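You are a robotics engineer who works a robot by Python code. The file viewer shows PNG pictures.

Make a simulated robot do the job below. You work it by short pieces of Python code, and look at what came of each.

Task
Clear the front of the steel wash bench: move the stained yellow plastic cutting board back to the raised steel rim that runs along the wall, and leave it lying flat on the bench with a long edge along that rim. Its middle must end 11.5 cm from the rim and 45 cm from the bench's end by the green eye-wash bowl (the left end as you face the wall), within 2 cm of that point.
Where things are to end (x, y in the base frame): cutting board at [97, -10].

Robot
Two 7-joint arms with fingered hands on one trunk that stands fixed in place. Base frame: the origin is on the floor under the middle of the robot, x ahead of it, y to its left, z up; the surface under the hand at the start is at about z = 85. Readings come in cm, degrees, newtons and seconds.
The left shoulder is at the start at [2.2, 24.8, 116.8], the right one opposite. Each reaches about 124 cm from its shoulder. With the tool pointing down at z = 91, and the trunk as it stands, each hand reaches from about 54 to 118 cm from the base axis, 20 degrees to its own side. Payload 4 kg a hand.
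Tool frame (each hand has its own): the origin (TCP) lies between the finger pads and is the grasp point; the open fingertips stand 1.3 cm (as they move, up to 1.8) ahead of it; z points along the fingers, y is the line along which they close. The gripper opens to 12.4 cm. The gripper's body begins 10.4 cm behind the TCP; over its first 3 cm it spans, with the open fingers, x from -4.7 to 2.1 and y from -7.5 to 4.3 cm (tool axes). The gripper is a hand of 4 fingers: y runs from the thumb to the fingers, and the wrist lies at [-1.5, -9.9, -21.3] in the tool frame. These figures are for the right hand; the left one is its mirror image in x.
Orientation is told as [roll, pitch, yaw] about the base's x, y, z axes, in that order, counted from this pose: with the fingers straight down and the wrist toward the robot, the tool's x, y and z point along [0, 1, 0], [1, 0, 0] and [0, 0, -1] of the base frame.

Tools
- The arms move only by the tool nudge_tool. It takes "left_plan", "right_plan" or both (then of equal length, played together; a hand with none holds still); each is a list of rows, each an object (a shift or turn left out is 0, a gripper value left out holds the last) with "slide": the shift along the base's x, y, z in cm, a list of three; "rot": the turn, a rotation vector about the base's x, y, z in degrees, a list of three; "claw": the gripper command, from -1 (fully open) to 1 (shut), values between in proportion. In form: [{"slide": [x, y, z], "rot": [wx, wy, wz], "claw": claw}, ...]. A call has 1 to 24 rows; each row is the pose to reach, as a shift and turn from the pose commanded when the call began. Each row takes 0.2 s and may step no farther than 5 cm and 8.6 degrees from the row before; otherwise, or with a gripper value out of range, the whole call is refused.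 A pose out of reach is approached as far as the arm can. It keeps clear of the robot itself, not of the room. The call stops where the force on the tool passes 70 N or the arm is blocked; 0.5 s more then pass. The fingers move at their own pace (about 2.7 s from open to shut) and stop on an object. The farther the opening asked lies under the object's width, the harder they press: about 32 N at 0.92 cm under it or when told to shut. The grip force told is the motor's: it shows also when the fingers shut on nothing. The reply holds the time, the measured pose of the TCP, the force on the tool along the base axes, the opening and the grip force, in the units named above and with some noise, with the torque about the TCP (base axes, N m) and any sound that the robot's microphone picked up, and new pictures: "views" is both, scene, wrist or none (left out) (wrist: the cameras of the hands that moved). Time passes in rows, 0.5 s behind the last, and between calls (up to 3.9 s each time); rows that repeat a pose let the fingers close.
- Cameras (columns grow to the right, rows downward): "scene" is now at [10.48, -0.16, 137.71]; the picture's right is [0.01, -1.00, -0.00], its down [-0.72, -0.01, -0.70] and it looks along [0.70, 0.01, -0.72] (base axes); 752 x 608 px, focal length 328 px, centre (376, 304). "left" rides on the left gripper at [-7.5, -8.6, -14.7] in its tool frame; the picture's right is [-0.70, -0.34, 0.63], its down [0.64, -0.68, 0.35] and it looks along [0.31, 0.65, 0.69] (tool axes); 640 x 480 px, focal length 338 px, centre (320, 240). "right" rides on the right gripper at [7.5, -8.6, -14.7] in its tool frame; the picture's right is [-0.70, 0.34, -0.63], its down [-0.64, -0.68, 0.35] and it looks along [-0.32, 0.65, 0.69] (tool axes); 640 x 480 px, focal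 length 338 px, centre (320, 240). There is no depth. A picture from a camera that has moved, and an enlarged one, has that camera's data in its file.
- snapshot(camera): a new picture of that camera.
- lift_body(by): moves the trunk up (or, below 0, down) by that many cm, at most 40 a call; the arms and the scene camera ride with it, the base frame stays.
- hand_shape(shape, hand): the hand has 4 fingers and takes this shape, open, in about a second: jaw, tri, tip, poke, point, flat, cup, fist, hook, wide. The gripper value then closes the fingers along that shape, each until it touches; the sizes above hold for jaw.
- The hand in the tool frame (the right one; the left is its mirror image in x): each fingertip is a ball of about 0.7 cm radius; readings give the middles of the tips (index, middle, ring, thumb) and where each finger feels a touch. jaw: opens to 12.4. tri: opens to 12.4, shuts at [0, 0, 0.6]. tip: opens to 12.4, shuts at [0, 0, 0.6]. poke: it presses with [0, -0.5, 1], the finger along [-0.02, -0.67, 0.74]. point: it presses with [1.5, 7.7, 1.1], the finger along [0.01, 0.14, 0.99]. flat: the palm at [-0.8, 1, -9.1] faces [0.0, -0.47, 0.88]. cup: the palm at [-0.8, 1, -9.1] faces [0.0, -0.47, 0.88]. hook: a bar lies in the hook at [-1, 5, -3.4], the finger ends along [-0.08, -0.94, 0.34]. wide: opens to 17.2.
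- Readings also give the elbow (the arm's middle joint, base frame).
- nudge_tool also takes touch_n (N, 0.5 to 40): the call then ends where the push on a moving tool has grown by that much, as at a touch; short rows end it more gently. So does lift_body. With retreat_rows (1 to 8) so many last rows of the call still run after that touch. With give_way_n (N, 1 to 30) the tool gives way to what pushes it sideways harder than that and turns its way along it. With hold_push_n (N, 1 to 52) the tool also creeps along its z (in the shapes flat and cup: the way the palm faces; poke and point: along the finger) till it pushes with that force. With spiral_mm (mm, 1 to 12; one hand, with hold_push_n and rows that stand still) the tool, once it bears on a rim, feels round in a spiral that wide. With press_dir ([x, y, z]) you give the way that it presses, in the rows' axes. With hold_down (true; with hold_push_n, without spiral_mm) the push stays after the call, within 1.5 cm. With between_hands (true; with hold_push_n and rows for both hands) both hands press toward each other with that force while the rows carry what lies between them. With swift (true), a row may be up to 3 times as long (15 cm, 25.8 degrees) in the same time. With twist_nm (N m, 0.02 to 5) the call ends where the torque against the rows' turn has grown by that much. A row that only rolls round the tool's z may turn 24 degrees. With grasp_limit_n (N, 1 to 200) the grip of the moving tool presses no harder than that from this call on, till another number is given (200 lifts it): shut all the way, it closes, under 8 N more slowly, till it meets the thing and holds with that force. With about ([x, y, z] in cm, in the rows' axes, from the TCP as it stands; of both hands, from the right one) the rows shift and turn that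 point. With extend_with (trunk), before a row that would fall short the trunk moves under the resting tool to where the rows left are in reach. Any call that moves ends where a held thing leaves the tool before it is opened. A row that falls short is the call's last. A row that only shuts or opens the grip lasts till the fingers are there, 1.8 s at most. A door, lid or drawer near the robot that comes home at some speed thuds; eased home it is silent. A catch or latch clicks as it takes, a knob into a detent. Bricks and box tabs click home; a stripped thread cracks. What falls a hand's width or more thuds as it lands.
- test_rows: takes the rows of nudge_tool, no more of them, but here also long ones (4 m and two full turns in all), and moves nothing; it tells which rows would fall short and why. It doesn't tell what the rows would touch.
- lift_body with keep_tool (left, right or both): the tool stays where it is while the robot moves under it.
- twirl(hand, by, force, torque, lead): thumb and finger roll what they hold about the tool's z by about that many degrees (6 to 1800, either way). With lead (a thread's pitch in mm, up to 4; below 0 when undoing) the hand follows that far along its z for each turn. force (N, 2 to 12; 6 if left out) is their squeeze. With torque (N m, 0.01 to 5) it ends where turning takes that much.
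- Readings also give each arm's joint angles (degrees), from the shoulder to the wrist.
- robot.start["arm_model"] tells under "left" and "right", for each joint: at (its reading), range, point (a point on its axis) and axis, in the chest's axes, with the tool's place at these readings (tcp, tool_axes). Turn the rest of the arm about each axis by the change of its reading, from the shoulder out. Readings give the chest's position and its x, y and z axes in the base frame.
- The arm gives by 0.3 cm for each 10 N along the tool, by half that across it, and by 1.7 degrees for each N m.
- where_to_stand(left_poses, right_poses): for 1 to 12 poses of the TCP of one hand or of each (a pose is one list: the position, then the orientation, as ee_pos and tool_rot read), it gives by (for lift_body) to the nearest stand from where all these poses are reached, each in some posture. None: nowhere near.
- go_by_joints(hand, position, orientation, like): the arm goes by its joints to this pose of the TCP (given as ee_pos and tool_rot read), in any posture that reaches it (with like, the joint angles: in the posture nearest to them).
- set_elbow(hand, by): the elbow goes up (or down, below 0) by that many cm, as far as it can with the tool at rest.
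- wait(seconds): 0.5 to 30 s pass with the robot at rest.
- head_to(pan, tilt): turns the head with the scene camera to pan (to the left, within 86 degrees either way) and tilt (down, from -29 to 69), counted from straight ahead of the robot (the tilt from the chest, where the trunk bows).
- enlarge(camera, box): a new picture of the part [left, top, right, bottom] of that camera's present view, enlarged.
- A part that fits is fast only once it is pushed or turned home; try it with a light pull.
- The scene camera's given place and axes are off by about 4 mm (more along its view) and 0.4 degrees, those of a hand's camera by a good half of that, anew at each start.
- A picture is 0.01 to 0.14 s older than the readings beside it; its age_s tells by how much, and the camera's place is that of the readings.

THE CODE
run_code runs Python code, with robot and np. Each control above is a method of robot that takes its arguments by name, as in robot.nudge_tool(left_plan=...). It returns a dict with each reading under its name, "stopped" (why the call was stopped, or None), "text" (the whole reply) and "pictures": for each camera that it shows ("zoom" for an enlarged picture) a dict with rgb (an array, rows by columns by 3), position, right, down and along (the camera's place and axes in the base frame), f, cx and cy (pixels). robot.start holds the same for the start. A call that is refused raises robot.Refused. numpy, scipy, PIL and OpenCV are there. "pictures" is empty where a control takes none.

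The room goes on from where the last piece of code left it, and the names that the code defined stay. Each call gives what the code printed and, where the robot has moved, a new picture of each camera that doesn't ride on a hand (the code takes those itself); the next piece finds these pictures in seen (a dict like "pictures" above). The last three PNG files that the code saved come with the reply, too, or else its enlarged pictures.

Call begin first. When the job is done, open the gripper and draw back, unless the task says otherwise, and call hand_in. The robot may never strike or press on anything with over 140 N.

Request:
begin()

```text
The code runs in /workdir/runs/start0.
clock: 0.0
left_ee_pos: [86.66, 22.19, 106.1]
left_tool_rot: [0.1, 0.1, 0.0]
left_force: [-0.4, -0.5, -0.8]
left_ft_torque: [-0.01, 0.0, 0.0]
left_grip_width: 12.35
left_grasp_force: 0.0
left_shape: jaw
left_fingertips: [[-0.82, 6.96, 0.49], [0.9, 6.94, 0.51], [2.54, 6.97, 0.0], [0.02, -6.82, 0.11]]
left_joint angles: [61.3, 17.5, -20.3, 91.8, 23.7, -105.4, 20.7]
left_elbow: [46.44, 39.14, 93.15]
right_ee_pos: [60.08, -41.62, 107.92]
right_tool_rot: [0.0, 0.1, 0.1]
right_force: [-0.2, 0.2, 0.0]
right_ft_torque: [0.01, 0.0, -0.03]
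right_grip_width: 12.37
right_grasp_force: 0.0
right_shape: jaw
right_fingertips: [[0.85, 6.86, 0.51], [-0.88, 6.93, 0.55], [-2.57, 6.94, -0.03], [-0.01, -6.97, 0.14]]
right_joint angles: [43.5, 51.7, -6.6, 125.6, 56.2, -109.3, 33.0]
right_elbow: [25.79, -65.22, 94.4]
trunk travel left (down, up): [-32.7, 15.1]
chest position: [-1.27, -0.21, 116.89]
chest axes: [[0.9981, -0.0003, -0.0613], [0.0004, 1.0, 0.0018], [0.0613, -0.0019, 0.9981]]
head pan, tilt: [0.7, 42.4]
at 0 s; pictures: scene
```

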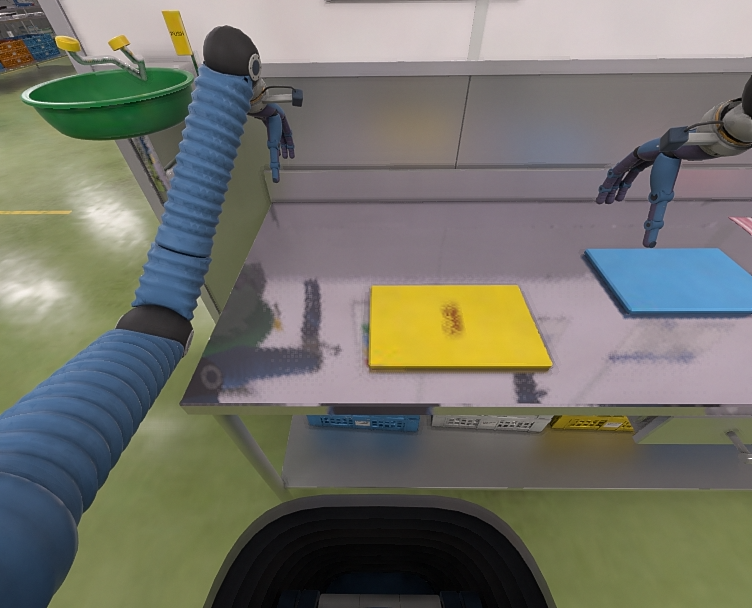

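```python
import numpy as np
from PIL import Image
print(robot.start.keys())
P=robot.start['pictures']['scene']
print({k:v for k,v in P.items() if k!='rgb'})
def ray(P,u,v):
    d=np.array(P['along'])+np.array(P['right'])*(u-P['cx'])/P['f']+np.array(P['down'])*(v-P['cy'])/P['f']
    return np.array(P['position'],float),d
def onz(P,u,v,z):
    o,d=ray(P,u,v); t=(z-o[2])/d[2]; return o+t*d
def proj(P,p):
    q=np.array(p,float)-np.array(P['position'])
    z=q@np.array(P['along'])
    return np.array([P['cx']+P['f']*(q@np.array(P['right']))/z,P['cy']+P['f']*(q@np.array(P['down']))/z])
for n,(u,v) in dict(bl=(371,286),br=(518,285),fr=(552,365),fl=(369,366),benchFL=(181,405),benchBL=(272,203),benchBR=(700,202),benchFR=(700,405),blueBL=(585,249),blueFL=(627,311)).items():
    print(n,onz(P,u,v,85).round(1),onz(P,u,v,86.5).round(1))
r=robot.enlarge(camera='scene',box=[340,260,580,420]); Image.fromarray(r['pictures']['zoom']['rgb']).save('z1.png')
r=robot.enlarge(camera='scene',box=[230,120,530,300]); Image.fromarray(r['pictures']['zoom']['rgb']).save('z2.png')
r=robot.snapshot(camera='left'); Image.fromarray(r['pictures']['left']['rgb']).save('l.png')
print(robot.start['arm_model'])
```

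```text
dict_keys(['stopped', 'text', 'clock', 'left_ee_pos', 'left_tool_rot', 'left_force', 'left_ft_torque', 'left_grip_width', 'left_grasp_force', 'left_shape', 'left_fingertips', 'left_joint angles', 'left_elbow', 'right_ee_pos', 'right_tool_rot', 'right_force', 'right_ft_torque', 'right_grip_width', 'right_grasp_force', 'right_shape', 'right_fingertips', 'right_joint angles', 'right_elbow', 'trunk travel left (down, up)', 'chest position', 'chest axes', 'head pan, tilt', 'pictures', 'arm_model'])
{'position': array([ 10.48,  -0.16, 137.71]), 'right': array([ 0.0119, -0.9999, -0.0026]), 'down': array([-0.7187, -0.0067, -0.6952]), 'along': array([ 0.6952,  0.0101, -0.7188]), 'f': 327.7, 'cx': 376.0, 'cy': 304.0, 'age_s': 0.035}
bl [67.4  1.8 85. ] [65.7  1.8 86.5]
br [ 68. -33.  85.] [ 66.4 -32.   86.5]
fr [ 45.7 -32.9  85. ] [ 44.7 -32.   86.5]
fl [45.1  1.7 85. ] [44.1  1.7 86.5]
benchFL [36.9 34.  85. ] [36.1 33.  86.5]
benchBL [106.   34.3  85. ] [103.3  33.3  86.5]
benchBR [ 107.6 -102.1   85. ] [104.9 -99.2  86.5]
benchFR [ 37.8 -55.4  85. ] [ 37.1 -53.8  86.5]
blueBL [ 82.4 -54.9  85. ] [ 80.3 -53.3  86.5]
blueFL [ 59.8 -54.3  85. ] [ 58.4 -52.8  86.5]
{'left': {'at': [61.34, 17.49, -20.29, 91.84, 23.71, -105.37, 20.69], 'range': [[-66.0, 170.0], [-23.0, 147.0], [-147.0, 147.0], [2.0, 144.0], [-164.0, 164.0], [-115.0, 115.0], [-172.0, 172.0]], 'point': [[3.4, 16.49, 0.15], [3.4, 25.02, 0.13], [16.5, 29.7, -6.95], [49.01, 39.4, -20.63], [59.97, 35.25, -10.05], [76.63, 24.19, 15.75], [80.22, 24.17, 11.58]], 'axis': [[-0.0001, -1.0, 0.0018], [0.4752, 0.0016, 0.8799], [-0.8392, -0.2996, 0.4538], [0.0831, -0.8954, -0.4375], [-0.5101, 0.3389, -0.7905], [-0.2681, -0.936, -0.2282], [-0.6528, 0.0023, 0.7576]], 'slides': [False, False, False, False, False, False, False],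 'tcp': [87.9, 22.63, -4.87], 'tool_axes': [[0.0005, 1.0, -0.0026], [0.9979, -0.0004, 0.0654], [0.0654, -0.0026, -0.9979]]}, 'right': {'at': [43.5, 51.68, -6.57, 125.63, 56.16, -109.34, 33.02], 'range': [[-66.0, 170.0], [-23.0, 147.0], [-147.0, 147.0], [2.0, 144.0], [-164.0, 164.0], [-115.0, 115.0], [-172.0, 172.0]], 'point': [[3.4, -16.06, 0.21], [3.4, -24.59, 0.22], [10.09, -36.84, -6.74], [28.56, -65.17, -20.7], [37.38, -59.42, -8.94], [49.9, -42.58, 16.06], [53.49, -42.59, 11.9]], 'axis': [[-0.0001, -1.0, 0.0018], [-0.7219, -0.0012, -0.692], [0.429, -0.7854, -0.4462], [-0.4568, -0.6148, 0.6429], [0.3835, 0.516, 0.7659], [0.4123, -0.8378, 0.358], [0.6527, -0.0025, -0.7576]], 'slides': [False, False, False, False, False, False, False], 'tcp': [61.18, -41.14, -4.57], 'tool_axes': [[0.0006, 1.0, -0.0028], [0.9979, -0.0004, 0.0654], [0.0654, -0.0028, -0.9979]]}}
at 0 s; pictures: z1.png, z2.png, l.png
```

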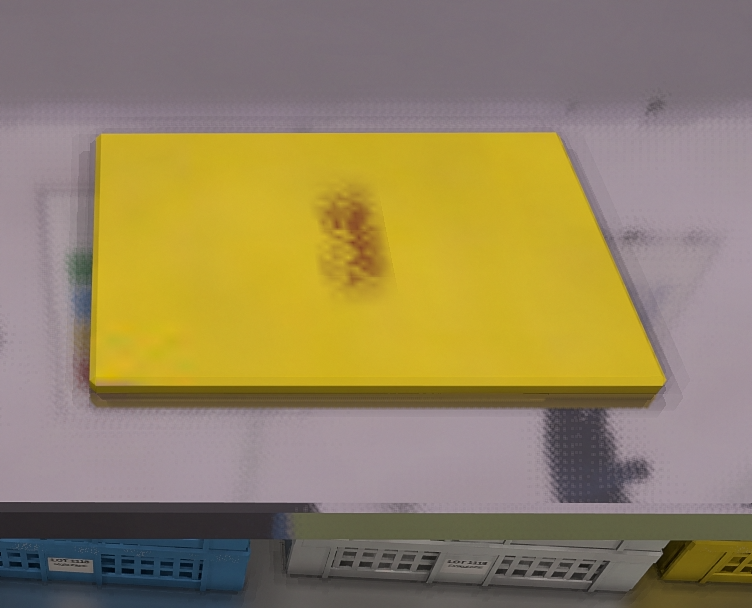

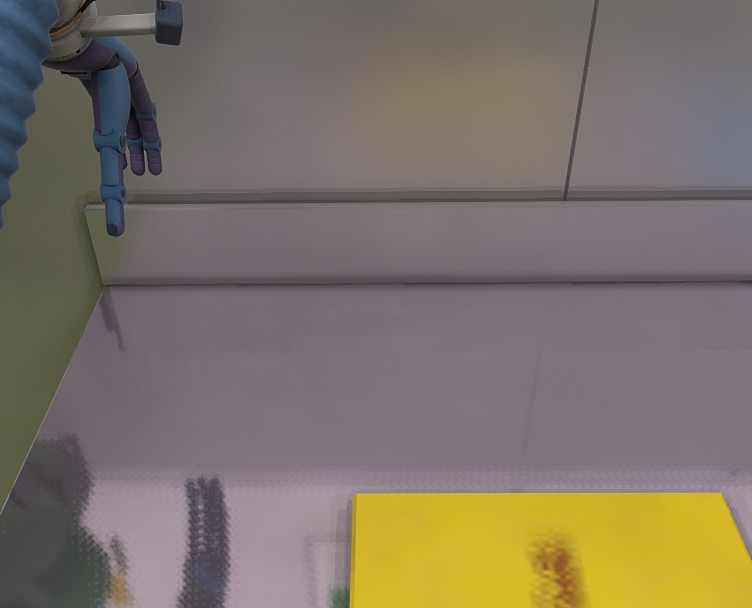

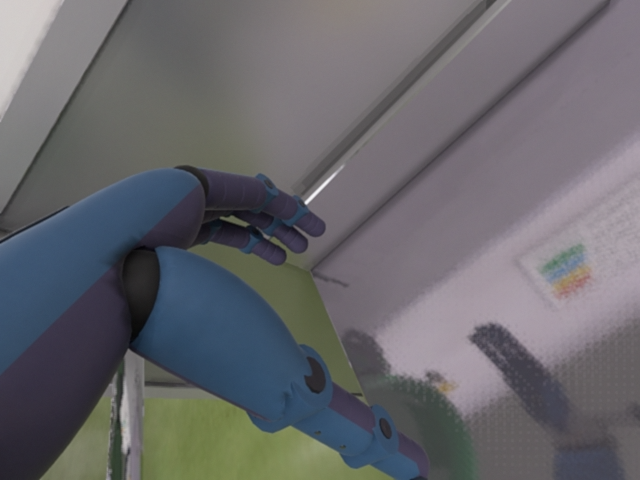

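```python
P0=P
r=robot.snapshot(camera='right'); PR0=r['pictures']['right']; Image.fromarray(PR0['rgb']).save('r.png')
r=robot.head_to(pan=-35,tilt=40); P1=r['pictures']['scene']; Image.fromarray(P1['rgb']).save('s1.png')
r=robot.head_to(pan=-8,tilt=42); P2=r['pictures']['scene']
print(r['text'])
```

```text
clock: 2.7
left_ee_pos: [86.66, 22.24, 106.13]
left_tool_rot: [0.1, 0.1, 0.0]
left_force: [0.3, 0.2, 0.0]
left_ft_torque: [-0.01, -0.02, -0.02]
left_grip_width: 12.35
left_grasp_force: 0.1
left_shape: jaw
left_fingertips: [[-0.82, 6.96, 0.49], [0.9, 6.94, 0.51], [2.54, 6.97, 0.0], [0.02, -6.82, 0.11]]
left_joint angles: [61.4, 17.5, -20.3, 91.8, 23.7, -105.4, 20.6]
left_elbow: [46.53, 39.5, 93.38]
right_ee_pos: [60.1, -41.63, 107.92]
right_tool_rot: [0.1, 0.1, 0.1]
right_force: [0.4, -0.4, 0.4]
right_ft_torque: [0.03, -0.01, -0.01]
right_grip_width: 12.37
right_grasp_force: 0.0
right_shape: jaw
right_fingertips: [[0.85, 6.86, 0.51], [-0.88, 6.93, 0.55], [-2.57, 6.94, -0.03], [-0.01, -6.97, 0.14]]
right_joint angles: [43.5, 51.7, -6.5, 125.6, 56.2, -109.4, 33.0]
right_elbow: [25.79, -65.22, 94.4]
trunk travel left (down, up): [-32.7, 15.1]
chest position: [-1.26, -0.21, 116.89]
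chest axes: [[0.9981, 0.0001, -0.0613], [0.0, 1.0, 0.0019], [0.0613, -0.0019, 0.9981]]
head pan, tilt: [-8.1, 42.1]
at 3 s; pictures: scene, r.png, s1.png
```

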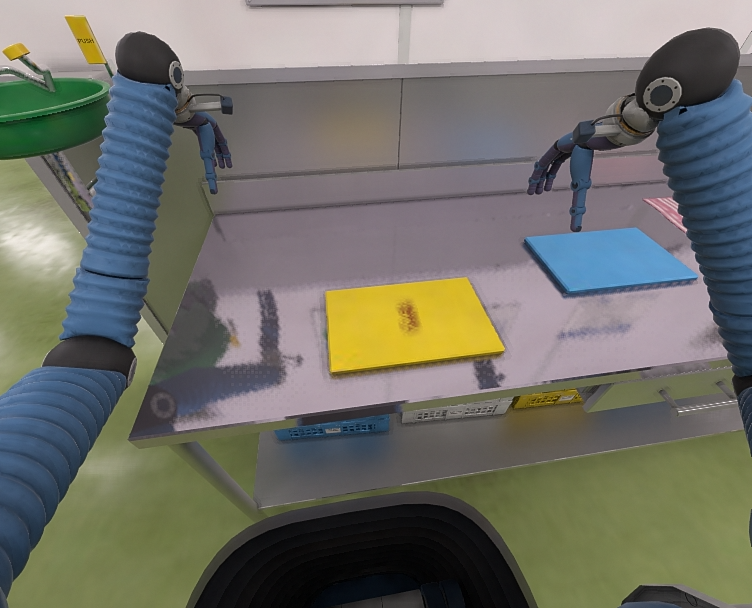

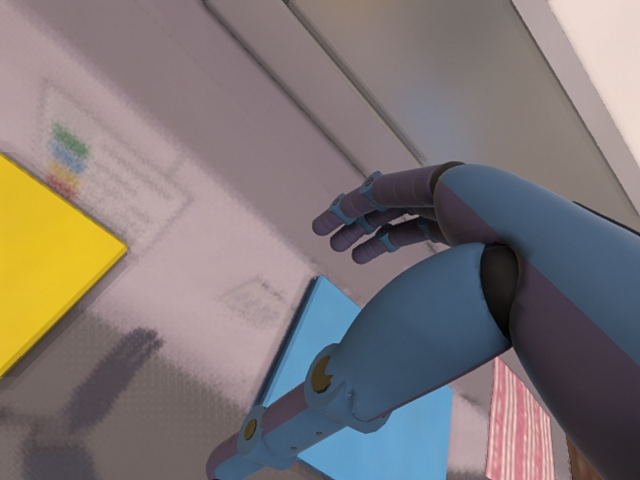

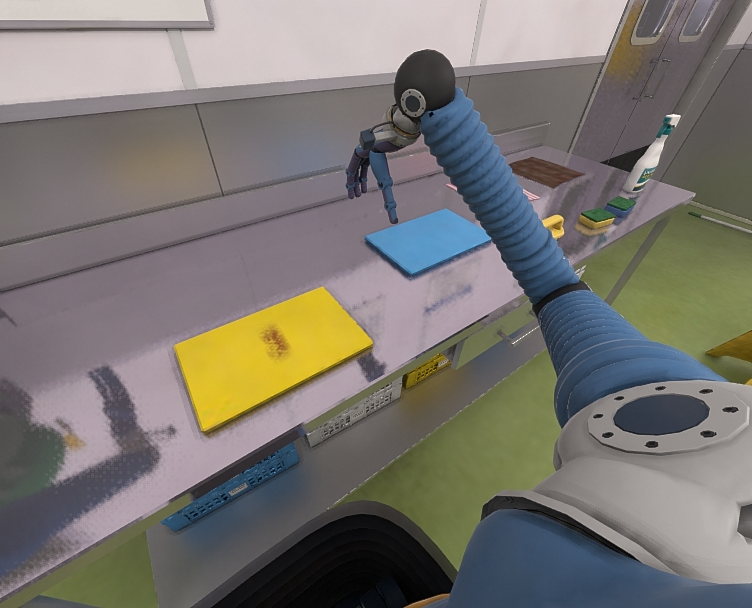

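```python
def tri(obs):
    A=np.zeros((3,3));b=np.zeros(3)
    for P,u,v in obs:
        o,d=ray(P,u,v);d=d/np.linalg.norm(d);M=np.eye(3)-np.outer(d,d);A+=M;b+=M@o
    p=np.linalg.solve(A,b)
    return p.round(2),[ (proj(P,p)-[u,v]).round(1) for P,u,v in obs]
print(tri([(P0,518,285),(PR0,125,246),(P2,468,277.5),(P1,325,287)]))
print(tri([(P0,585.5,249),(PR0,321,276),(P2,525,238)]))
r=robot.snapshot(camera='left');PL0=r['pictures']['left']
print(tri([(P0,272,203),(PL0,311,271),(P2,216,215)]))
for yaw in (0,60,80,90,100):
  for x in (41,):
    try:
        print(yaw,robot.where_to_stand(right_poses=[[x,-15,86.5,0,0,yaw],[65,-12,86.5,0,0,yaw],[86,-10,86.5,0,0,yaw]])['text'])
    except Exception as e: print(yaw,e)
r=robot.enlarge(camera='scene',box=[440,320,520,385]); Z=r['pictures']['zoom'];Image.fromarray(Z['rgb']).save('z1.png')
print({k:v for k,v in Z.items() if k!='rgb'})
```

```text
(array([ 66.11, -31.77,  86.43]), [array([-0.8,  1.1]), array([0.1, 4.8]), array([-0.9, -0. ]), array([-0.7, -2.2])])
(array([ 79.88, -53.06,  86.66]), [array([-0.4,  0.5]), array([0.1, 0.5]), array([ 0.1, -0.6])])
(array([110.5 ,  35.84,  82.53]), [array([0.3, 0. ]), array([ 0.7, -0.4]), array([-0.8, -0.1])])
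0 by: None
60 by: 10.0
80 by: 0.0
90 by: -10.0
100 by: -20.0
{'position': array([ 10.44,  -1.46, 137.77]), 'right': array([-0.1414, -0.9899,  0.0068]), 'down': array([-0.7073,  0.0962, -0.7003]), 'along': array([ 0.6926, -0.1039, -0.7138]), 'f': 3065.6, 'cx': -596.8, 'cy': -149.7, 'age_s': 0.027}
at 3 s; pictures: scene, z1.png
```

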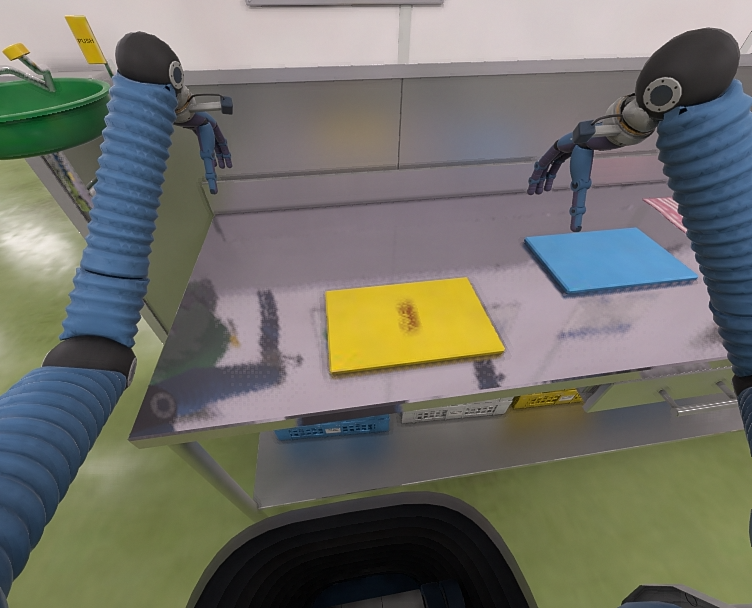

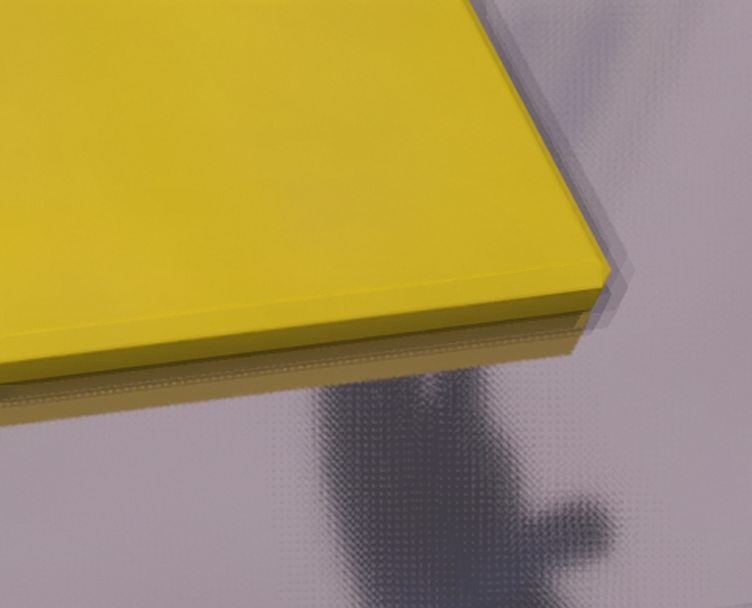

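```python
r=robot.hand_shape(shape='tip',hand='right'); print(r['right_fingertips'],r['right_grip_width'])
for hand,sg in (('right',1),('left',-1)):
  for yaw in (85,90,100):
    for pitch in (0,-15,-30):
        # orientation: yaw first, then tilt about base y
        from scipy.spatial.transform import Rotation as Rot
        R=Rot.from_euler('y',pitch,degrees=True)*Rot.from_euler('z',sg*yaw,degrees=True)
        e=list(R.as_euler('xyz',degrees=True))
        try:
            t=robot.where_to_stand(**{hand+'_poses':[[41,-15,86.5]+e,[41,-15,96]+e,[65,-12,86.5]+e,[87,-10,86.5]+e]})['text']
        except Exception as ex: t=str(ex)
        print(hand,yaw,pitch,np.round(e,1),t)
r=robot.snapshot(camera='right'); Image.fromarray(r['pictures']['right']['rgb']).save('r.png')
```

```text
[[0.03, 6.85, 0.42], [-0.87, -0.64, -5.08], [-2.57, -1.08, -6.15], [-0.01, -6.97, 0.14]] 12.27
right 85 0 [ 0.  0. 85.] by: 0.0
right 85 -15 [-14.9  -1.3  85.2] by: None
right 85 -30 [-29.9  -2.5  85.7] by: None
right 90 0 [ 0.  0. 90.] by: -10.0
right 90 -15 [-15.   0.  90.] by: None
right 90 -30 [-30.   0.  90.] by: None
right 100 0 [  0.   0. 100.] by: -20.0
right 100 -15 [-14.8   2.6  99.7] by: 10.0
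right 100 -30 [-29.6   5.   98.7] by: None
left 85 0 [  0.   0. -85.] by: -20.0
left 85 -15 [ 14.9  -1.3 -85.2] by: -10.0
left 85 -30 [ 29.9  -2.5 -85.7] by: 0.0
left 90 0 [  0.   0. -90.] by: -20.0
left 90 -15 [ 15.   0. -90.] by: -20.0
left 90 -30 [ 30.   0. -90.] by: 0.0
left 100 0 [   0.    0. -100.] by: -20.0
left 100 -15 [ 14.8   2.6 -99.7] by: -10.0
left 100 -30 [ 29.6   5.  -98.7] by: 0.0
at 4 s; pictures: scene, r.png
```

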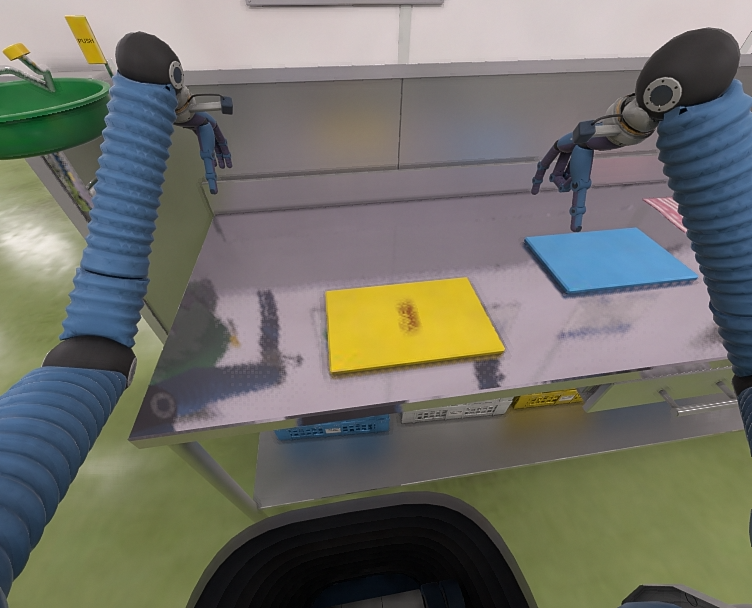

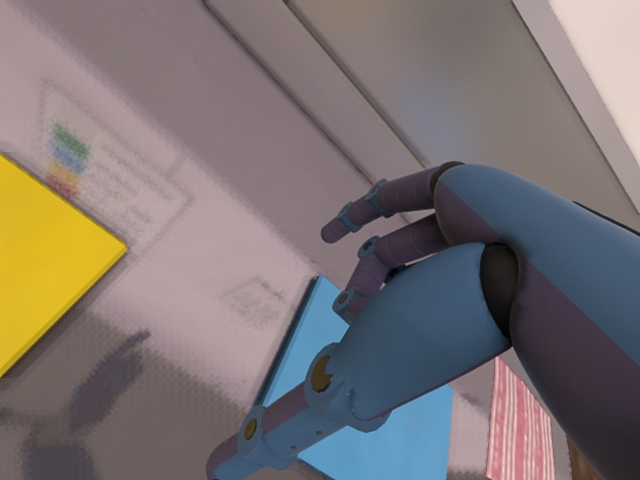

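```python
from scipy.optimize import least_squares
AM=robot.start['arm_model']
CH_P=np.array(r['chest position']) if 'chest position' in r else np.array([-1.26,-0.21,116.89])
CH_A=np.array([[0.9981,0.0001,-0.0613],[0,1,0.0019],[0.0613,-0.0019,0.9981]]).T
R0=np.array([[0,1,0],[1,0,0],[0,0,-1]],float).T
def Rtool(e): return Rot.from_euler('xyz',e,degrees=True).as_matrix()@R0
def fk(hand,q,dz=0):
    m=AM[hand];R=np.eye(3);t=np.zeros(3);pts=[]
    for i in range(7):
        p=np.array(m['point'][i]);a=np.array(m['axis'][i]);a=a/np.linalg.norm(a)
        pts.append(R@p+t)
        Ri=Rot.from_rotvec(a*np.radians(q[i]-m['at'][i])).as_matrix()
        t=R@(p-Ri@p)+t;R=R@Ri
    tcp=R@np.array(m['tcp'])+t;A=R@np.array(m['tool_axes']).T
    o=CH_P+[0,0,dz]
    return CH_A@tcp+o,CH_A@A,[CH_A@p+o for p in pts]
print(fk('right',AM['right']['at']))
def ik(hand,pos,e,q0,dz=0,ez=None):
    rg=np.array(AM[hand]['range']);Rt=Rtool(e)
    def f(q):
        p,A,pts=fk(hand,q,dz)
        res=list(p-pos)+list(30*Rot.from_matrix(A@Rt.T).as_rotvec())
        if ez is not None: res.append(0.05*(pts[3][2]-ez))
        res+=list(0.0005*(q-q0))
        return res
    s=least_squares(f,np.clip(q0,rg[:,0]+3.1,rg[:,1]-3.1),bounds=(rg[:,0]+3,rg[:,1]-3))
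    p,A,pts=fk(hand,s.x,dz)
    return s.x,np.linalg.norm(s.fun[:6]),pts
np.set_printoptions(suppress=True,linewidth=200,precision=2)
for hand,yaw in (('right',90),('right',-90),('left',-90),('left',90),('right',0),('left',0)):
  for dz in (0,14):
    q=np.array(AM[hand]['at'],float)
    for pos in ([87,-10,86.5],[65,-12,86.5],[52,-14,86.5],[41,-15,86.5]):
        q,err,pts=ik(hand,np.array(pos),[0,0,yaw],q,dz,ez=110)
        print(hand,yaw,dz,pos,q.round(0),round(err,2),pts[3].round(0),pts[5].round(0))
```

```text
(array([ 59.523617, -41.335199, 108.500183]), array([[ 4.27220000e-04,  1.00001301e+00,  4.10447000e-03],
       [ 1.00000538e+00, -4.24470000e-04, -8.97450000e-04],
       [-9.31460000e-04,  4.10371000e-03, -1.00001833e+00]]), [array([  2.146413, -16.270059, 116.860667]), array([  2.147026, -24.800078, 116.854441]), array([  8.397667, -37.036185, 109.474293]), array([ 25.976826, -65.337814,  94.354779]), array([ 35.500956, -59.609276, 105.562694]), array([ 49.529668, -42.815524, 129.779714]), array([ 52.857839, -42.817261, 125.407532])])
right 90 0 [87, -10, 86.5] [ 84.  29. -85.  68. 113. -66. -59.] 0.0 [ 49. -47. 110.] [ 88. -20. 108.]
right 90 0 [65, -12, 86.5] [ 82.  48. -86. 108. 103. -57. -38.] 0.0 [ 39. -61. 110.] [ 66. -22. 108.]
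right 90 0 [52, -14, 86.5] [ 80.  58. -86. 126.  96. -54. -28.] 0.0 [ 32. -67. 110.] [ 53. -24. 108.]
right 90 0 [41, -15, 86.5] [ 77.  65. -86. 140.  89. -53. -19.] 0.0 [ 27. -70. 110.] [ 42. -25. 108.]
right 90 14 [87, -10, 86.5] [ 66.  24. -65.  62.  95. -71. -63.] 0.0 [ 46. -43. 110.] [ 88. -20. 108.]
right 90 14 [65, -12, 86.5] [ 60.  45. -71. 102.  90. -60. -43.] 0.0 [ 36. -59. 110.] [ 66. -22. 108.]
right 90 14 [52, -14, 86.5] [ 52.  54. -70. 120.  83. -57. -34.] 0.0 [ 28. -65. 110.] [ 53. -24. 108.]
right 90 14 [41, -15, 86.5] [ 44.  60. -68. 133.  74. -56. -27.] 0.0 [ 22. -68. 110.] [ 42. -25. 108.]
right -90 0 [87, -10, 86.5] [  52.  -20.    2.   68.  -57. -112.   77.] 2.58 [42. -7. 88.] [ 85.  -1. 107.]
right -90 0 [65, -12, 86.5] [  24.  -20.  -10.  110.  -66. -112.   62.] 7.88 [23. -6. 73.] [ 60.  -4. 103.]
right -90 0 [52, -14, 86.5] [  10.  -20.  -16.  128.  -72. -112.   57.] 8.52 [11. -6. 69.] [ 46.  -5. 103.]
right -90 0 [41, -15, 86.5] [  -3.  -20.  -23.  141.  -78. -112.   55.] 8.2 [ 0. -6. 68.] [ 34.  -5. 102.]
right -90 14 [87, -10, 86.5] [  47.  -20.    3.   61.  -56. -107.   86.] 0.03 [39. -7. 98.] [ 86.  -0. 108.]
right -90 14 [65, -12, 86.5] [  20.  -20.   -8.  102.  -61. -112.   73.] 2.45 [19. -7. 85.] [ 62.  -3. 107.]
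right -90 14 [52, -14, 86.5] [   5.  -20.  -12.  120.  -65. -112.   69.] 2.8 [ 7. -6. 82.] [ 49.  -5. 106.]
right -90 14 [41, -15, 86.5] [  -8.  -20.  -17.  132.  -69. -112.   67.] 2.18 [-4. -6. 83.] [ 38.  -5. 107.]
left -90 0 [87, -10, 86.5] [ 85.  13. -86.  60. 110. -62. -50.] 0.0 [ 53.  33. 110.] [ 88.  -0. 108.]
left -90 0 [65, -12, 86.5] [ 85.  25. -90.  99.  94. -53. -19.] 0.0 [ 50.  43. 110.] [ 67.  -2. 108.]
left -90 0 [52, -14, 86.5] [ 85.  25. -92. 116.  81. -51.   0.] 0.0 [ 50.  44. 110.] [ 54.  -4. 108.]
left -90 0 [41, -15, 86.5] [ 86.  24. -95. 127.  69. -53.  18.] 0.0 [ 51.  42. 110.] [ 43.  -5. 108.]
left -90 14 [87, -10, 86.5] [ 68.   8. -66.  53.  88. -67. -56.] 0.0 [ 50.  28. 110.] [ 88.  -0. 108.]
left -90 14 [65, -12, 86.5] [ 68.  23. -82.  94.  81. -55. -25.] 0.0 [ 47.  42. 110.] [ 67.  -2. 108.]
left -90 14 [52, -14, 86.5] [ 68.  25. -89. 110.  69. -52.  -6.] 0.0 [ 46.  43. 110.] [ 54.  -4. 108.]
left -90 14 [41, -15, 86.5] [ 68.  24. -95. 122.  56. -53.  11.] 0.0 [ 46.  43. 110.] [ 43.  -5. 108.]
left 90 0 [87, -10, 86.5] [  90.   -6.  -97.   46.   69. -112.  139.] 0.01 [ 53.  15. 113.] [ 86. -20. 108.]
left 90 0 [65, -12, 86.5] [ 113.   -4. -124.   87.  108.  -94.  169.] 0.28 [ 52.  18. 132.] [ 64. -22. 108.]
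left 90 0 [52, -14, 86.5] [ 133.  -20. -138.  101.  133.  -71.  169.] 0.79 [ 41.   5. 146.] [ 51. -24. 108.]
left 90 0 [41, -15, 86.5] [ 138.  -20. -133.  110.  139.  -66.  169.] 4.58 [ 38.   5. 149.] [ 43. -23. 110.]
left 90 14 [87, -10, 86.5] [  61.  -20.  -29.   35.  -18. -112.  115.] 0.37 [ 45.   5. 108.] [ 86. -20. 108.]
left 90 14 [65, -12, 86.5] [  21.  -20.  -28.   90.  -48. -112.   98.] 9.67 [20.  5. 86.] [ 59. -17. 103.]
left 90 14 [52, -14, 86.5] [   5.  -20.  -37.  106.  -58. -112.   97.] 11.21 [ 6.  5. 83.] [ 44. -18. 102.]
left 90 14 [41, -15, 86.5] [  -9.  -20.  -44.  115.  -66. -112.   98.] 11.0 [-6.  5. 83.] [ 32. -19. 103.]
right 0 0 [87, -10, 86.5] [ 84.  32. -87.  89.  50. -69.  63.] 0.0 [ 48. -49. 110.] [ 77. -12. 108.]
right 0 0 [65, -12, 86.5] [ 83.  46. -89. 122.  44. -81.  80.] 0.0 [ 41. -59. 110.] [ 55. -14. 108.]
right 0 0 [52, -14, 86.5] [ 82.  52. -92. 139.  41. -87.  89.] 0.0 [ 37. -63. 110.] [ 42. -16. 108.]
right 0 0 [41, -15, 86.5] [ 83.  49. -93. 141.  48. -92.  92.] 7.61 [ 38. -62. 110.] [ 40. -14. 108.]
right 0 14 [87, -10, 86.5] [ 66.  29. -74.  83.  35. -67.  58.] 0.0 [ 45. -47. 110.] [ 77. -12. 108.]
right 0 14 [65, -12, 86.5] [ 61.  43. -80. 117.  28. -78.  75.] 0.0 [ 37. -58. 110.] [ 55. -14. 108.]
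right 0 14 [52, -14, 86.5] [ 57.  50. -83. 133.  22. -84.  83.] 0.0 [ 32. -62. 110.] [ 42. -16. 108.]
right 0 14 [41, -15, 86.5] [ 56.  52. -91. 141.  17. -89.  90.] 2.37 [ 30. -64. 110.] [ 33. -16. 107.]
left 0 0 [87, -10, 86.5] [ 85.  13. -89.  78.  48. -73.  70.] 0.0 [ 53.  33. 110.] [ 77.  -9. 108.]
left 0 0 [65, -12, 86.5] [ 86.  18. -92. 109.  45. -89.  92.] 0.0 [ 52.  38. 110.] [ 55. -11. 108.]
left 0 0 [52, -14, 86.5] [ 86.  15. -95. 121.  45. -99. 105.] 0.0 [ 53.  34. 110.] [ 42. -13. 108.]
left 0 0 [41, -15, 86.5] [  86.    9.  -97.  130.   47. -107.  118.] 0.0 [ 54.  29. 110.] [ 31. -14. 108.]
left 0 14 [87, -10, 86.5] [ 69.  11. -78.  72.  32. -71.  65.] 0.0 [ 50.  31. 110.] [ 77.  -9. 108.]
left 0 14 [65, -12, 86.5] [ 69.  18. -89. 104.  29. -87.  87.] 0.0 [ 48.  37. 110.] [ 55. -11. 108.]
left 0 14 [52, -14, 86.5] [ 70.  15. -96. 116.  28. -97. 100.] 0.0 [ 49.  35. 110.] [ 42. -13. 108.]
left 0 14 [41, -15, 86.5] [  70.   11. -103.  124.   28. -105.  112.] 0.0 [ 50.  31. 110.] [ 31. -14. 108.]
at 4 s; pictures: none, as the robot has not moved
```

```python
def show(r,h='right'):
    print('stopped',r['stopped'],'| t',r['clock'],'pos',r[h+'_ee_pos'],'rot',r[h+'_tool_rot'],'F',r[h+'_force'],'T',r[h+'_ft_torque'],'\n  q',r[h+'_joint angles'],'elbow',r[h+'_elbow'],'tips',r[h+'_fingertips'])
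    extra=[l for l in r['text'].split('\n') if not any(l.startswith(k) for k in ('clock','left_','right_','trunk','chest','head'))]
    extra+=[l for l in r['text'].split('\n') if 'touch' in l or 'feel' in l]
    if extra: print('  ',extra)
def rows_to(r,pos,e,h='right',step=3.0,astep=6):
    p0=np.array(r[h+'_ee_pos']);Ra=Rot.from_euler('xyz',r[h+'_tool_rot'],degrees=True)
    d=np.array(pos,float)-p0
    w=(Rot.from_euler('xyz',e,degrees=True)*Ra.inv()).as_rotvec(degrees=True) if e is not None else np.zeros(3)
    n=int(max(1,np.ceil(np.linalg.norm(d)/step),np.ceil(np.linalg.norm(w)/astep)))
    return [dict(slide=list(map(float,d*(i+1)/n)),rot=list(map(float,w*(i+1)/n))) for i in range(n)]
r=robot.lift_body(by=8);show(r)
r=robot.set_elbow(hand='right',by=18);show(r)
rows=rows_to(r,[55,-18,104],[0,0,90])
print(robot.test_rows(right_plan=rows)['text'])
```

```text
stopped None | t 5.2 pos [60.07, -41.68, 115.67] rot [0.0, 0.1, 0.0] F [0.0, 0.1, -0.4] T [0.01, 0.01, 0.01] 
  q [43.4, 57.5, -12.9, 124.6, 59.4, -103.1, 36.3] elbow [23.44, -68.19, 106.41] tips [[0.03, 6.85, 0.42], [-0.92, -0.85, -5.69], [-2.42, -1.04, -6.65], [-0.01, -6.97, 0.14]]
stopped None | t 7.6 pos [60.08, -41.55, 115.94] rot [0.0, 0.0, 0.1] F [-0.1, 1.0, -0.1] T [0.02, 0.0, 0.04] 
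  q [82.1, 76.8, -63.1, 124.5, 71.5, -80.7, 46.7] elbow [16.58, -74.88, 123.53] tips [[0.03, 6.85, 0.42], [-0.92, -0.85, -5.69], [-2.42, -1.04, -6.65], [-0.01, -6.97, 0.14]]
every row is in reach
right fingertips at the last pose, as now bent (base frame): [[54.9, -11.0, 103.7], [55.8, -18.7, 109.9], [57.3, -19.0, 110.9], [54.9, -24.8, 104.1]]
at 8 s; pictures: scene
```

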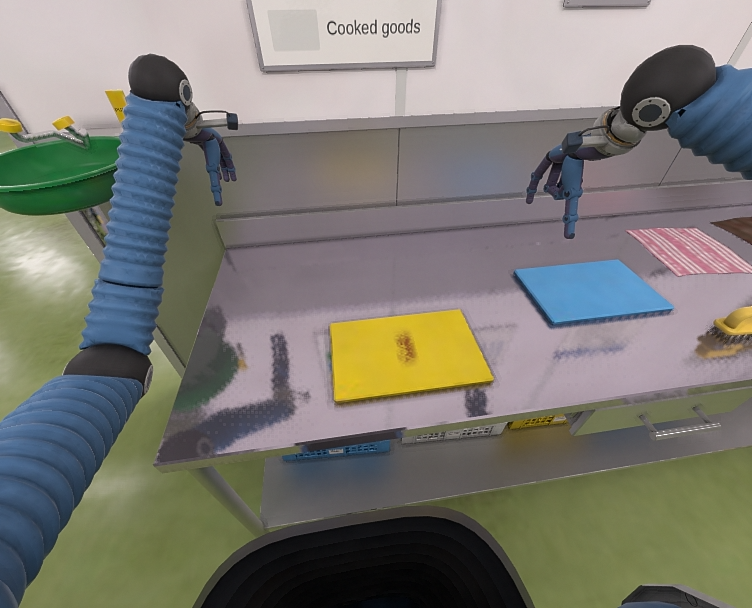

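```python
P3=seen['scene']
r1=robot.enlarge(camera='scene',box=[310,280,510,442]); Z1=r1['pictures']['zoom'];Image.fromarray(Z1['rgb']).save('z1.png')
r1=robot.enlarge(camera='scene',box=[140,190,480,490]); Z2=r1['pictures']['zoom'];Image.fromarray(Z2['rgb']).save('z2.png')
r=robot.nudge_tool(right_plan=rows,views='wrist');show(r)
PR1=r['pictures']['right'];Image.fromarray(PR1['rgb']).save('r.png')
print(r['chest position'],r['chest axes'])
```

```text
stopped None | t 11.8 pos [54.85, -17.82, 104.22] rot [0.0, 0.0, 89.9] F [0.9, -0.1, 0.7] T [0.0, 0.0, 0.0] 
  q [72.5, 58.5, -66.3, 122.7, 103.5, -68.9, -29.7] elbow [30.18, -67.43, 117.02] tips [[0.03, 6.85, 0.42], [-0.92, -0.85, -5.69], [-2.42, -1.04, -6.65], [-0.01, -6.97, 0.14]]
   ["right joints allow a turn about the tool's z of: [180.0, -160.0]"]
[-2.13, -0.23, 124.53] [[0.9998, 0.0001, -0.0202], [-0.0001, 1.0, 0.0015], [0.0202, -0.0015, 0.9998]]
at 12 s; pictures: scene, z1.png, z2.png, r.png
```

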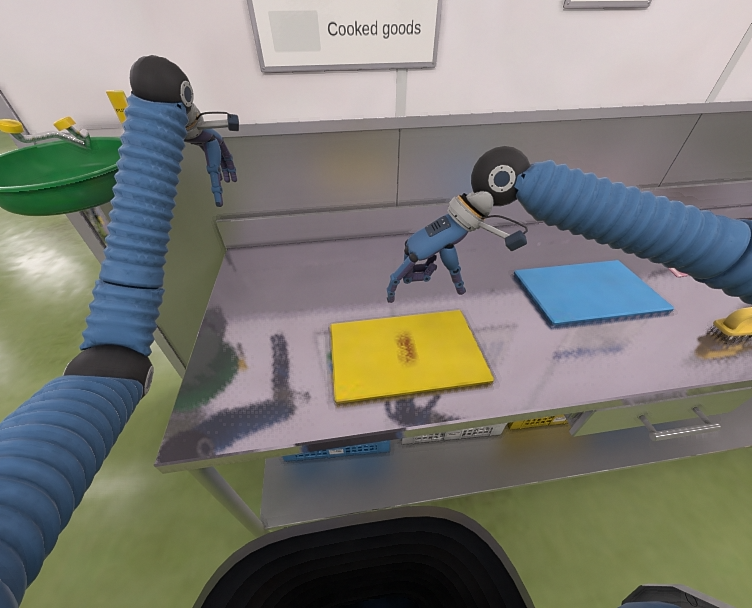

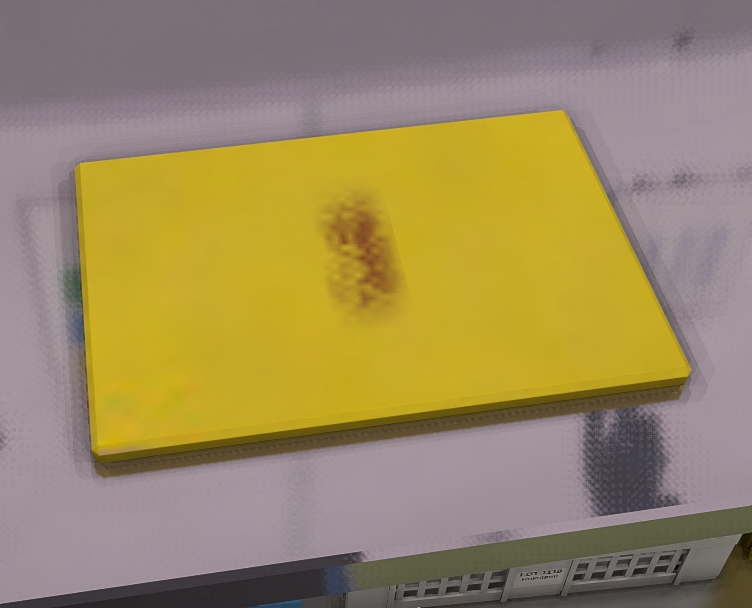

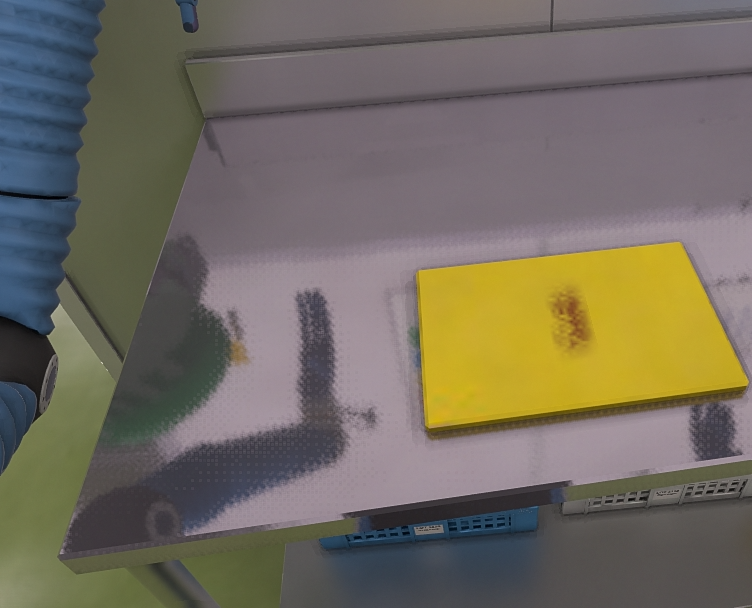

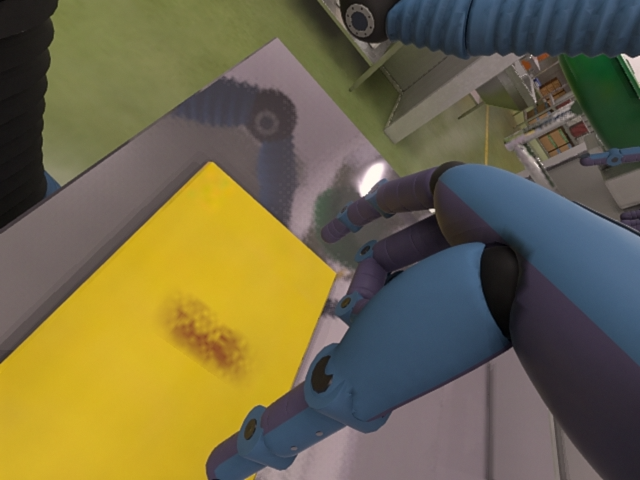

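```python
print('FL',tri([(Z1,92,452),(PR1,211,161)]))
print('BL',tri([(Z1,77,163),(PR1,336,273)]))
print('benchFL',tri([(Z2,59,557),(PR1,278,38)]))
for n,(u,v) in dict(bl=(77,163),br=(567,110),fr=(690,371),fl=(92,452)).items(): print(n,onz(Z1,u,v,86.2))
for n,(u,v) in dict(BL=(205,119),B=(740,74),FL=(59,557),F=(700,465)).items(): print(n,onz(Z2,u,v,85),onz(Z2,u,v,84.5))
rows=rows_to(r,[41,-15,92],[0,1.1*0,90])
print(robot.test_rows(right_plan=rows)['text'])
```

```text
FL (array([44.99,  1.96, 85.62]), [array([-2.5, -3.1]), array([-1.9,  0. ])])
BL (array([66.84,  1.86, 85.75]), [array([-1.8, -4.3]), array([-2.2, -0. ])])
benchFL (array([37.78, 35.13, 84.26]), [array([-2.8, -5.2]), array([-3. , -0.1])])
bl [66.    1.72 86.2 ]
br [ 66.27 -32.18  86.2 ]
fr [ 44.76 -32.1   86.2 ]
fl [44.43  1.8  86.2 ]
BL [105.98  34.56  85.  ] [106.78  34.86  84.5 ]
B [107.34 -57.18  85.  ] [108.15 -57.64  84.5 ]
FL [36.93 34.29 85.  ] [37.16 34.59 84.5 ]
F [ 37.21 -24.32  85.  ] [ 37.44 -24.51  84.5 ]
every row is in reach
right fingertips at the last pose, as now bent (base frame): [[41.1, -8.2, 91.4], [41.9, -15.9, 97.6], [43.4, -16.2, 98.6], [41.0, -22.0, 91.8]]
at 12 s; pictures: scene
```

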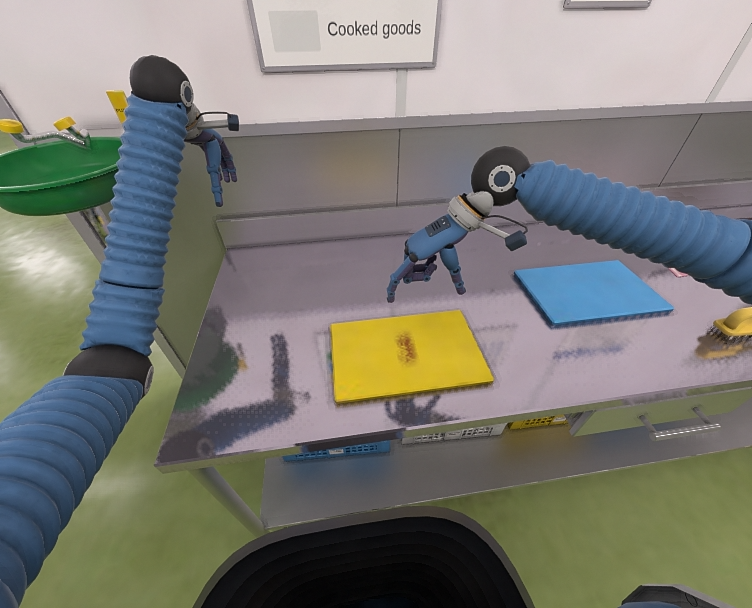

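```python
rows=rows_to(r,[41.3,-16.4,90],[0,-1.2,90],step=2)
r=robot.nudge_tool(right_plan=rows);show(r)
rows=[dict(slide=[0,0,-0.3*(i+1)]) for i in range(18)]
r=robot.nudge_tool(right_plan=rows,touch_n=3,views='wrist');show(r)
PR2=r['pictures']['right'];Image.fromarray(PR2['rgb']).save('r.png')
```

```text
stopped None | t 14.1 pos [41.38, -16.33, 89.84] rot [-0.1, -1.0, 90.0] F [0.0, -0.3, -0.5] T [0.0, 0.0, 0.01] 
  q [58.3, 65.3, -73.6, 137.7, 85.2, -55.0, -24.0] elbow [22.87, -70.64, 112.27] tips [[0.03, 6.85, 0.42], [-0.92, -0.85, -5.69], [-2.42, -1.04, -6.65], [-0.01, -6.97, 0.14]]
   ["right joints allow a turn about the tool's z of: [30.0, -180.0]"]
stopped stopped in row 15 (right hand): the force on the tool changed by as much as was asked; the commanded pose now lies on the row's line, as far along as the tool got | t 17.6 pos [41.38, -16.38, 86.05] rot [-0.2, -1.1, 89.8] F [0.0, -1.1, 0.7] T [-0.03, -0.01, 0.0] 
  q [55.0, 64.7, -75.2, 135.9, 82.0, -52.8, -25.7] elbow [22.45, -70.16, 110.64] tips [[0.03, 6.85, 0.42], [-0.92, -0.85, -5.69], [-2.42, -1.04, -6.65], [-0.01, -6.97, 0.14]]
   ["right joints allow a turn about the tool's z of: [40.0, -180.0]", "stopped in row 15 (right hand): the force on the tool changed by as much as was asked; the commanded pose now lies on the row's line, as far along as the tool got", 'right_touch: [-, -, -, [-0.02, -6.91, 0.95]]']
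at 18 s; pictures: scene, r.png
```

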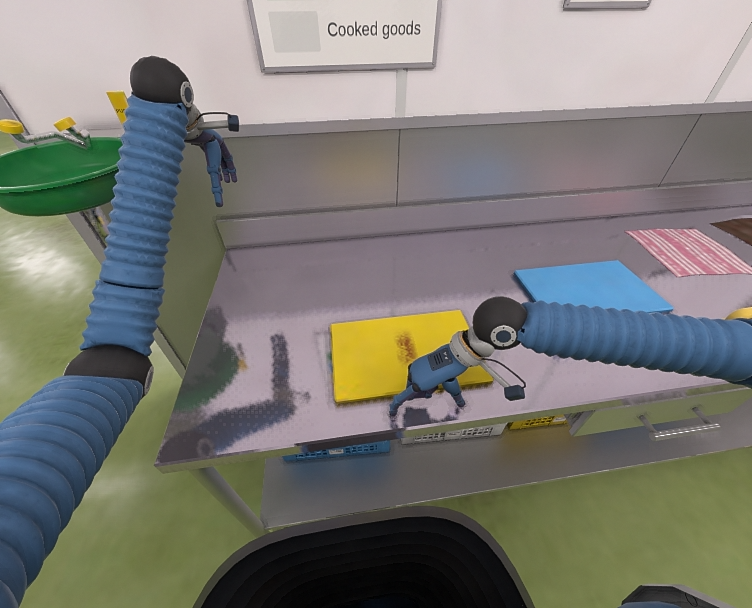

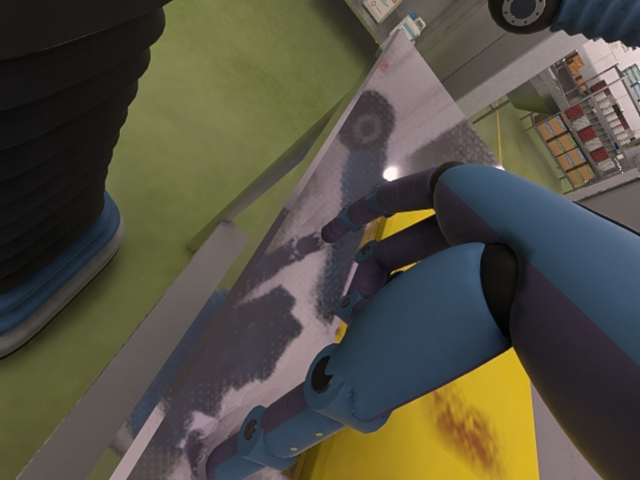

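```python
rows=[dict(slide=[0,0,0.2])]+[dict(slide=[0.6*(i+1),0,0.2]) for i in range(5)]+[dict(slide=[3+0.8*(i+1),0.1*(i+1),0.2]) for i in range(10)]
r=robot.nudge_tool(right_plan=rows,touch_n=20,views='wrist');show(r)
PR3=r['pictures']['right'];Image.fromarray(PR3['rgb']).save('r.png')
r1=robot.enlarge(camera='scene',box=[300,250,520,428]); Z1=r1['pictures']['zoom'];Image.fromarray(Z1['rgb']).save('z1.png')
```

```text
stopped None | t 22.8 pos [52.25, -15.39, 86.22] rot [0.2, -1.3, 90.0] F [-3.2, -0.6, 0.8] T [0.01, 0.03, 0.04] 
  q [59.2, 57.4, -73.5, 122.5, 90.0, -56.5, -33.3] elbow [28.19, -66.76, 109.2] tips [[0.03, 6.85, 0.42], [-0.92, -0.85, -5.69], [-2.42, -1.04, -6.65], [-0.04, -7.09, -0.13]]
   ["right joints allow a turn about the tool's z of: [170.0, -160.0]", 'right_touch: [[-0.55, 6.87, 0.55], -, -, [-0.74, -7.11, -0.25]]']
at 23 s; pictures: scene, r.png, z1.png
```

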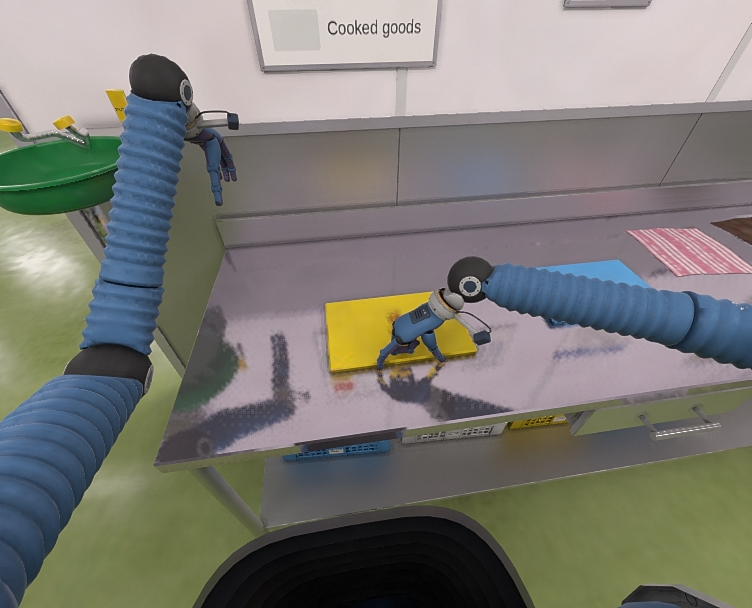

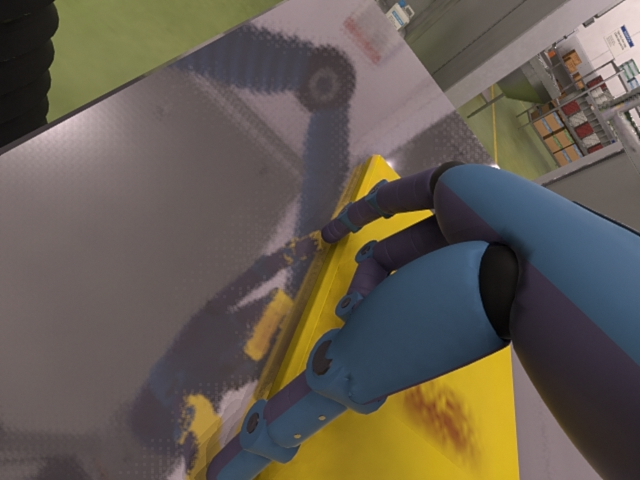

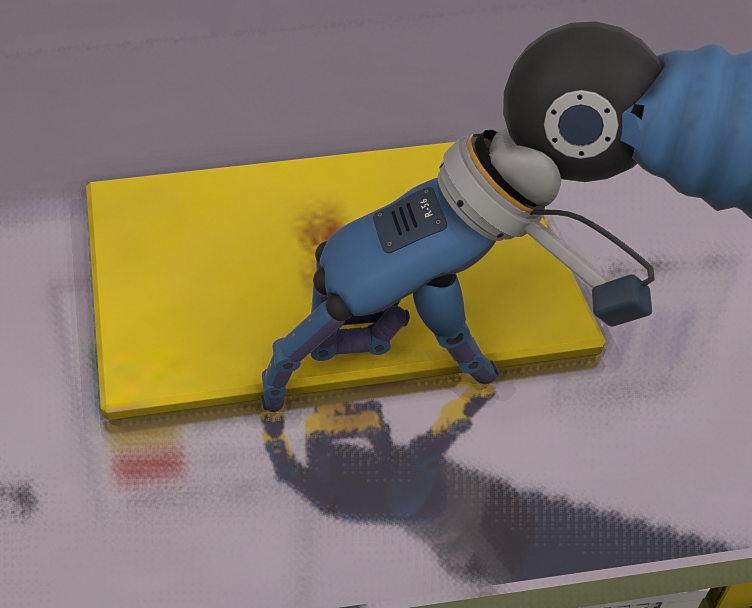

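```python
for n,(u,v) in dict(bl=(87,184),fr=(604,343),fl=(102,408)).items(): print(n,onz(Z1,u,v,86.3))
rows=[dict(slide=[0,0,-0.12],rot=[0.6,0,0])]+[dict(slide=[0.9*(i+1),0.118*(i+1),-0.12],rot=[0.6,0,0]) for i in range(20)]
r=robot.nudge_tool(right_plan=rows,touch_n=15,views='wrist');show(r)
PR3=r['pictures']['right'];Image.fromarray(PR3['rgb']).save('r.png')
r1=robot.enlarge(camera='scene',box=[280,200,500,378]); Z1=r1['pictures']['zoom'];Image.fromarray(Z1['rgb']).save('z1.png')
```

```text
bl [73.21  2.82 86.3 ]
fr [ 52.6  -31.19  86.3 ]
fl [52.05  2.5  86.3 ]
stopped None | t 33.1 pos [70.27, -13.05, 86.04] rot [0.1, -1.8, 89.9] F [-3.2, -0.9, -0.2] T [0.04, 0.03, -0.03] 
  q [63.7, 43.4, -70.9, 96.8, 97.4, -63.0, -46.3] elbow [37.5, -58.05, 107.27] tips [[0.03, 6.85, 0.42], [-0.92, -0.85, -5.69], [-2.42, -1.04, -6.65], [-0.02, -7.15, -0.06]]
   ["right joints allow a turn about the tool's z of: [190.0, -140.0]", 'right_touch: [[-0.61, 6.94, 0.55], -, -, [-0.65, -7.1, -0.19]]']
at 34 s; pictures: scene, r.png, z1.png
```

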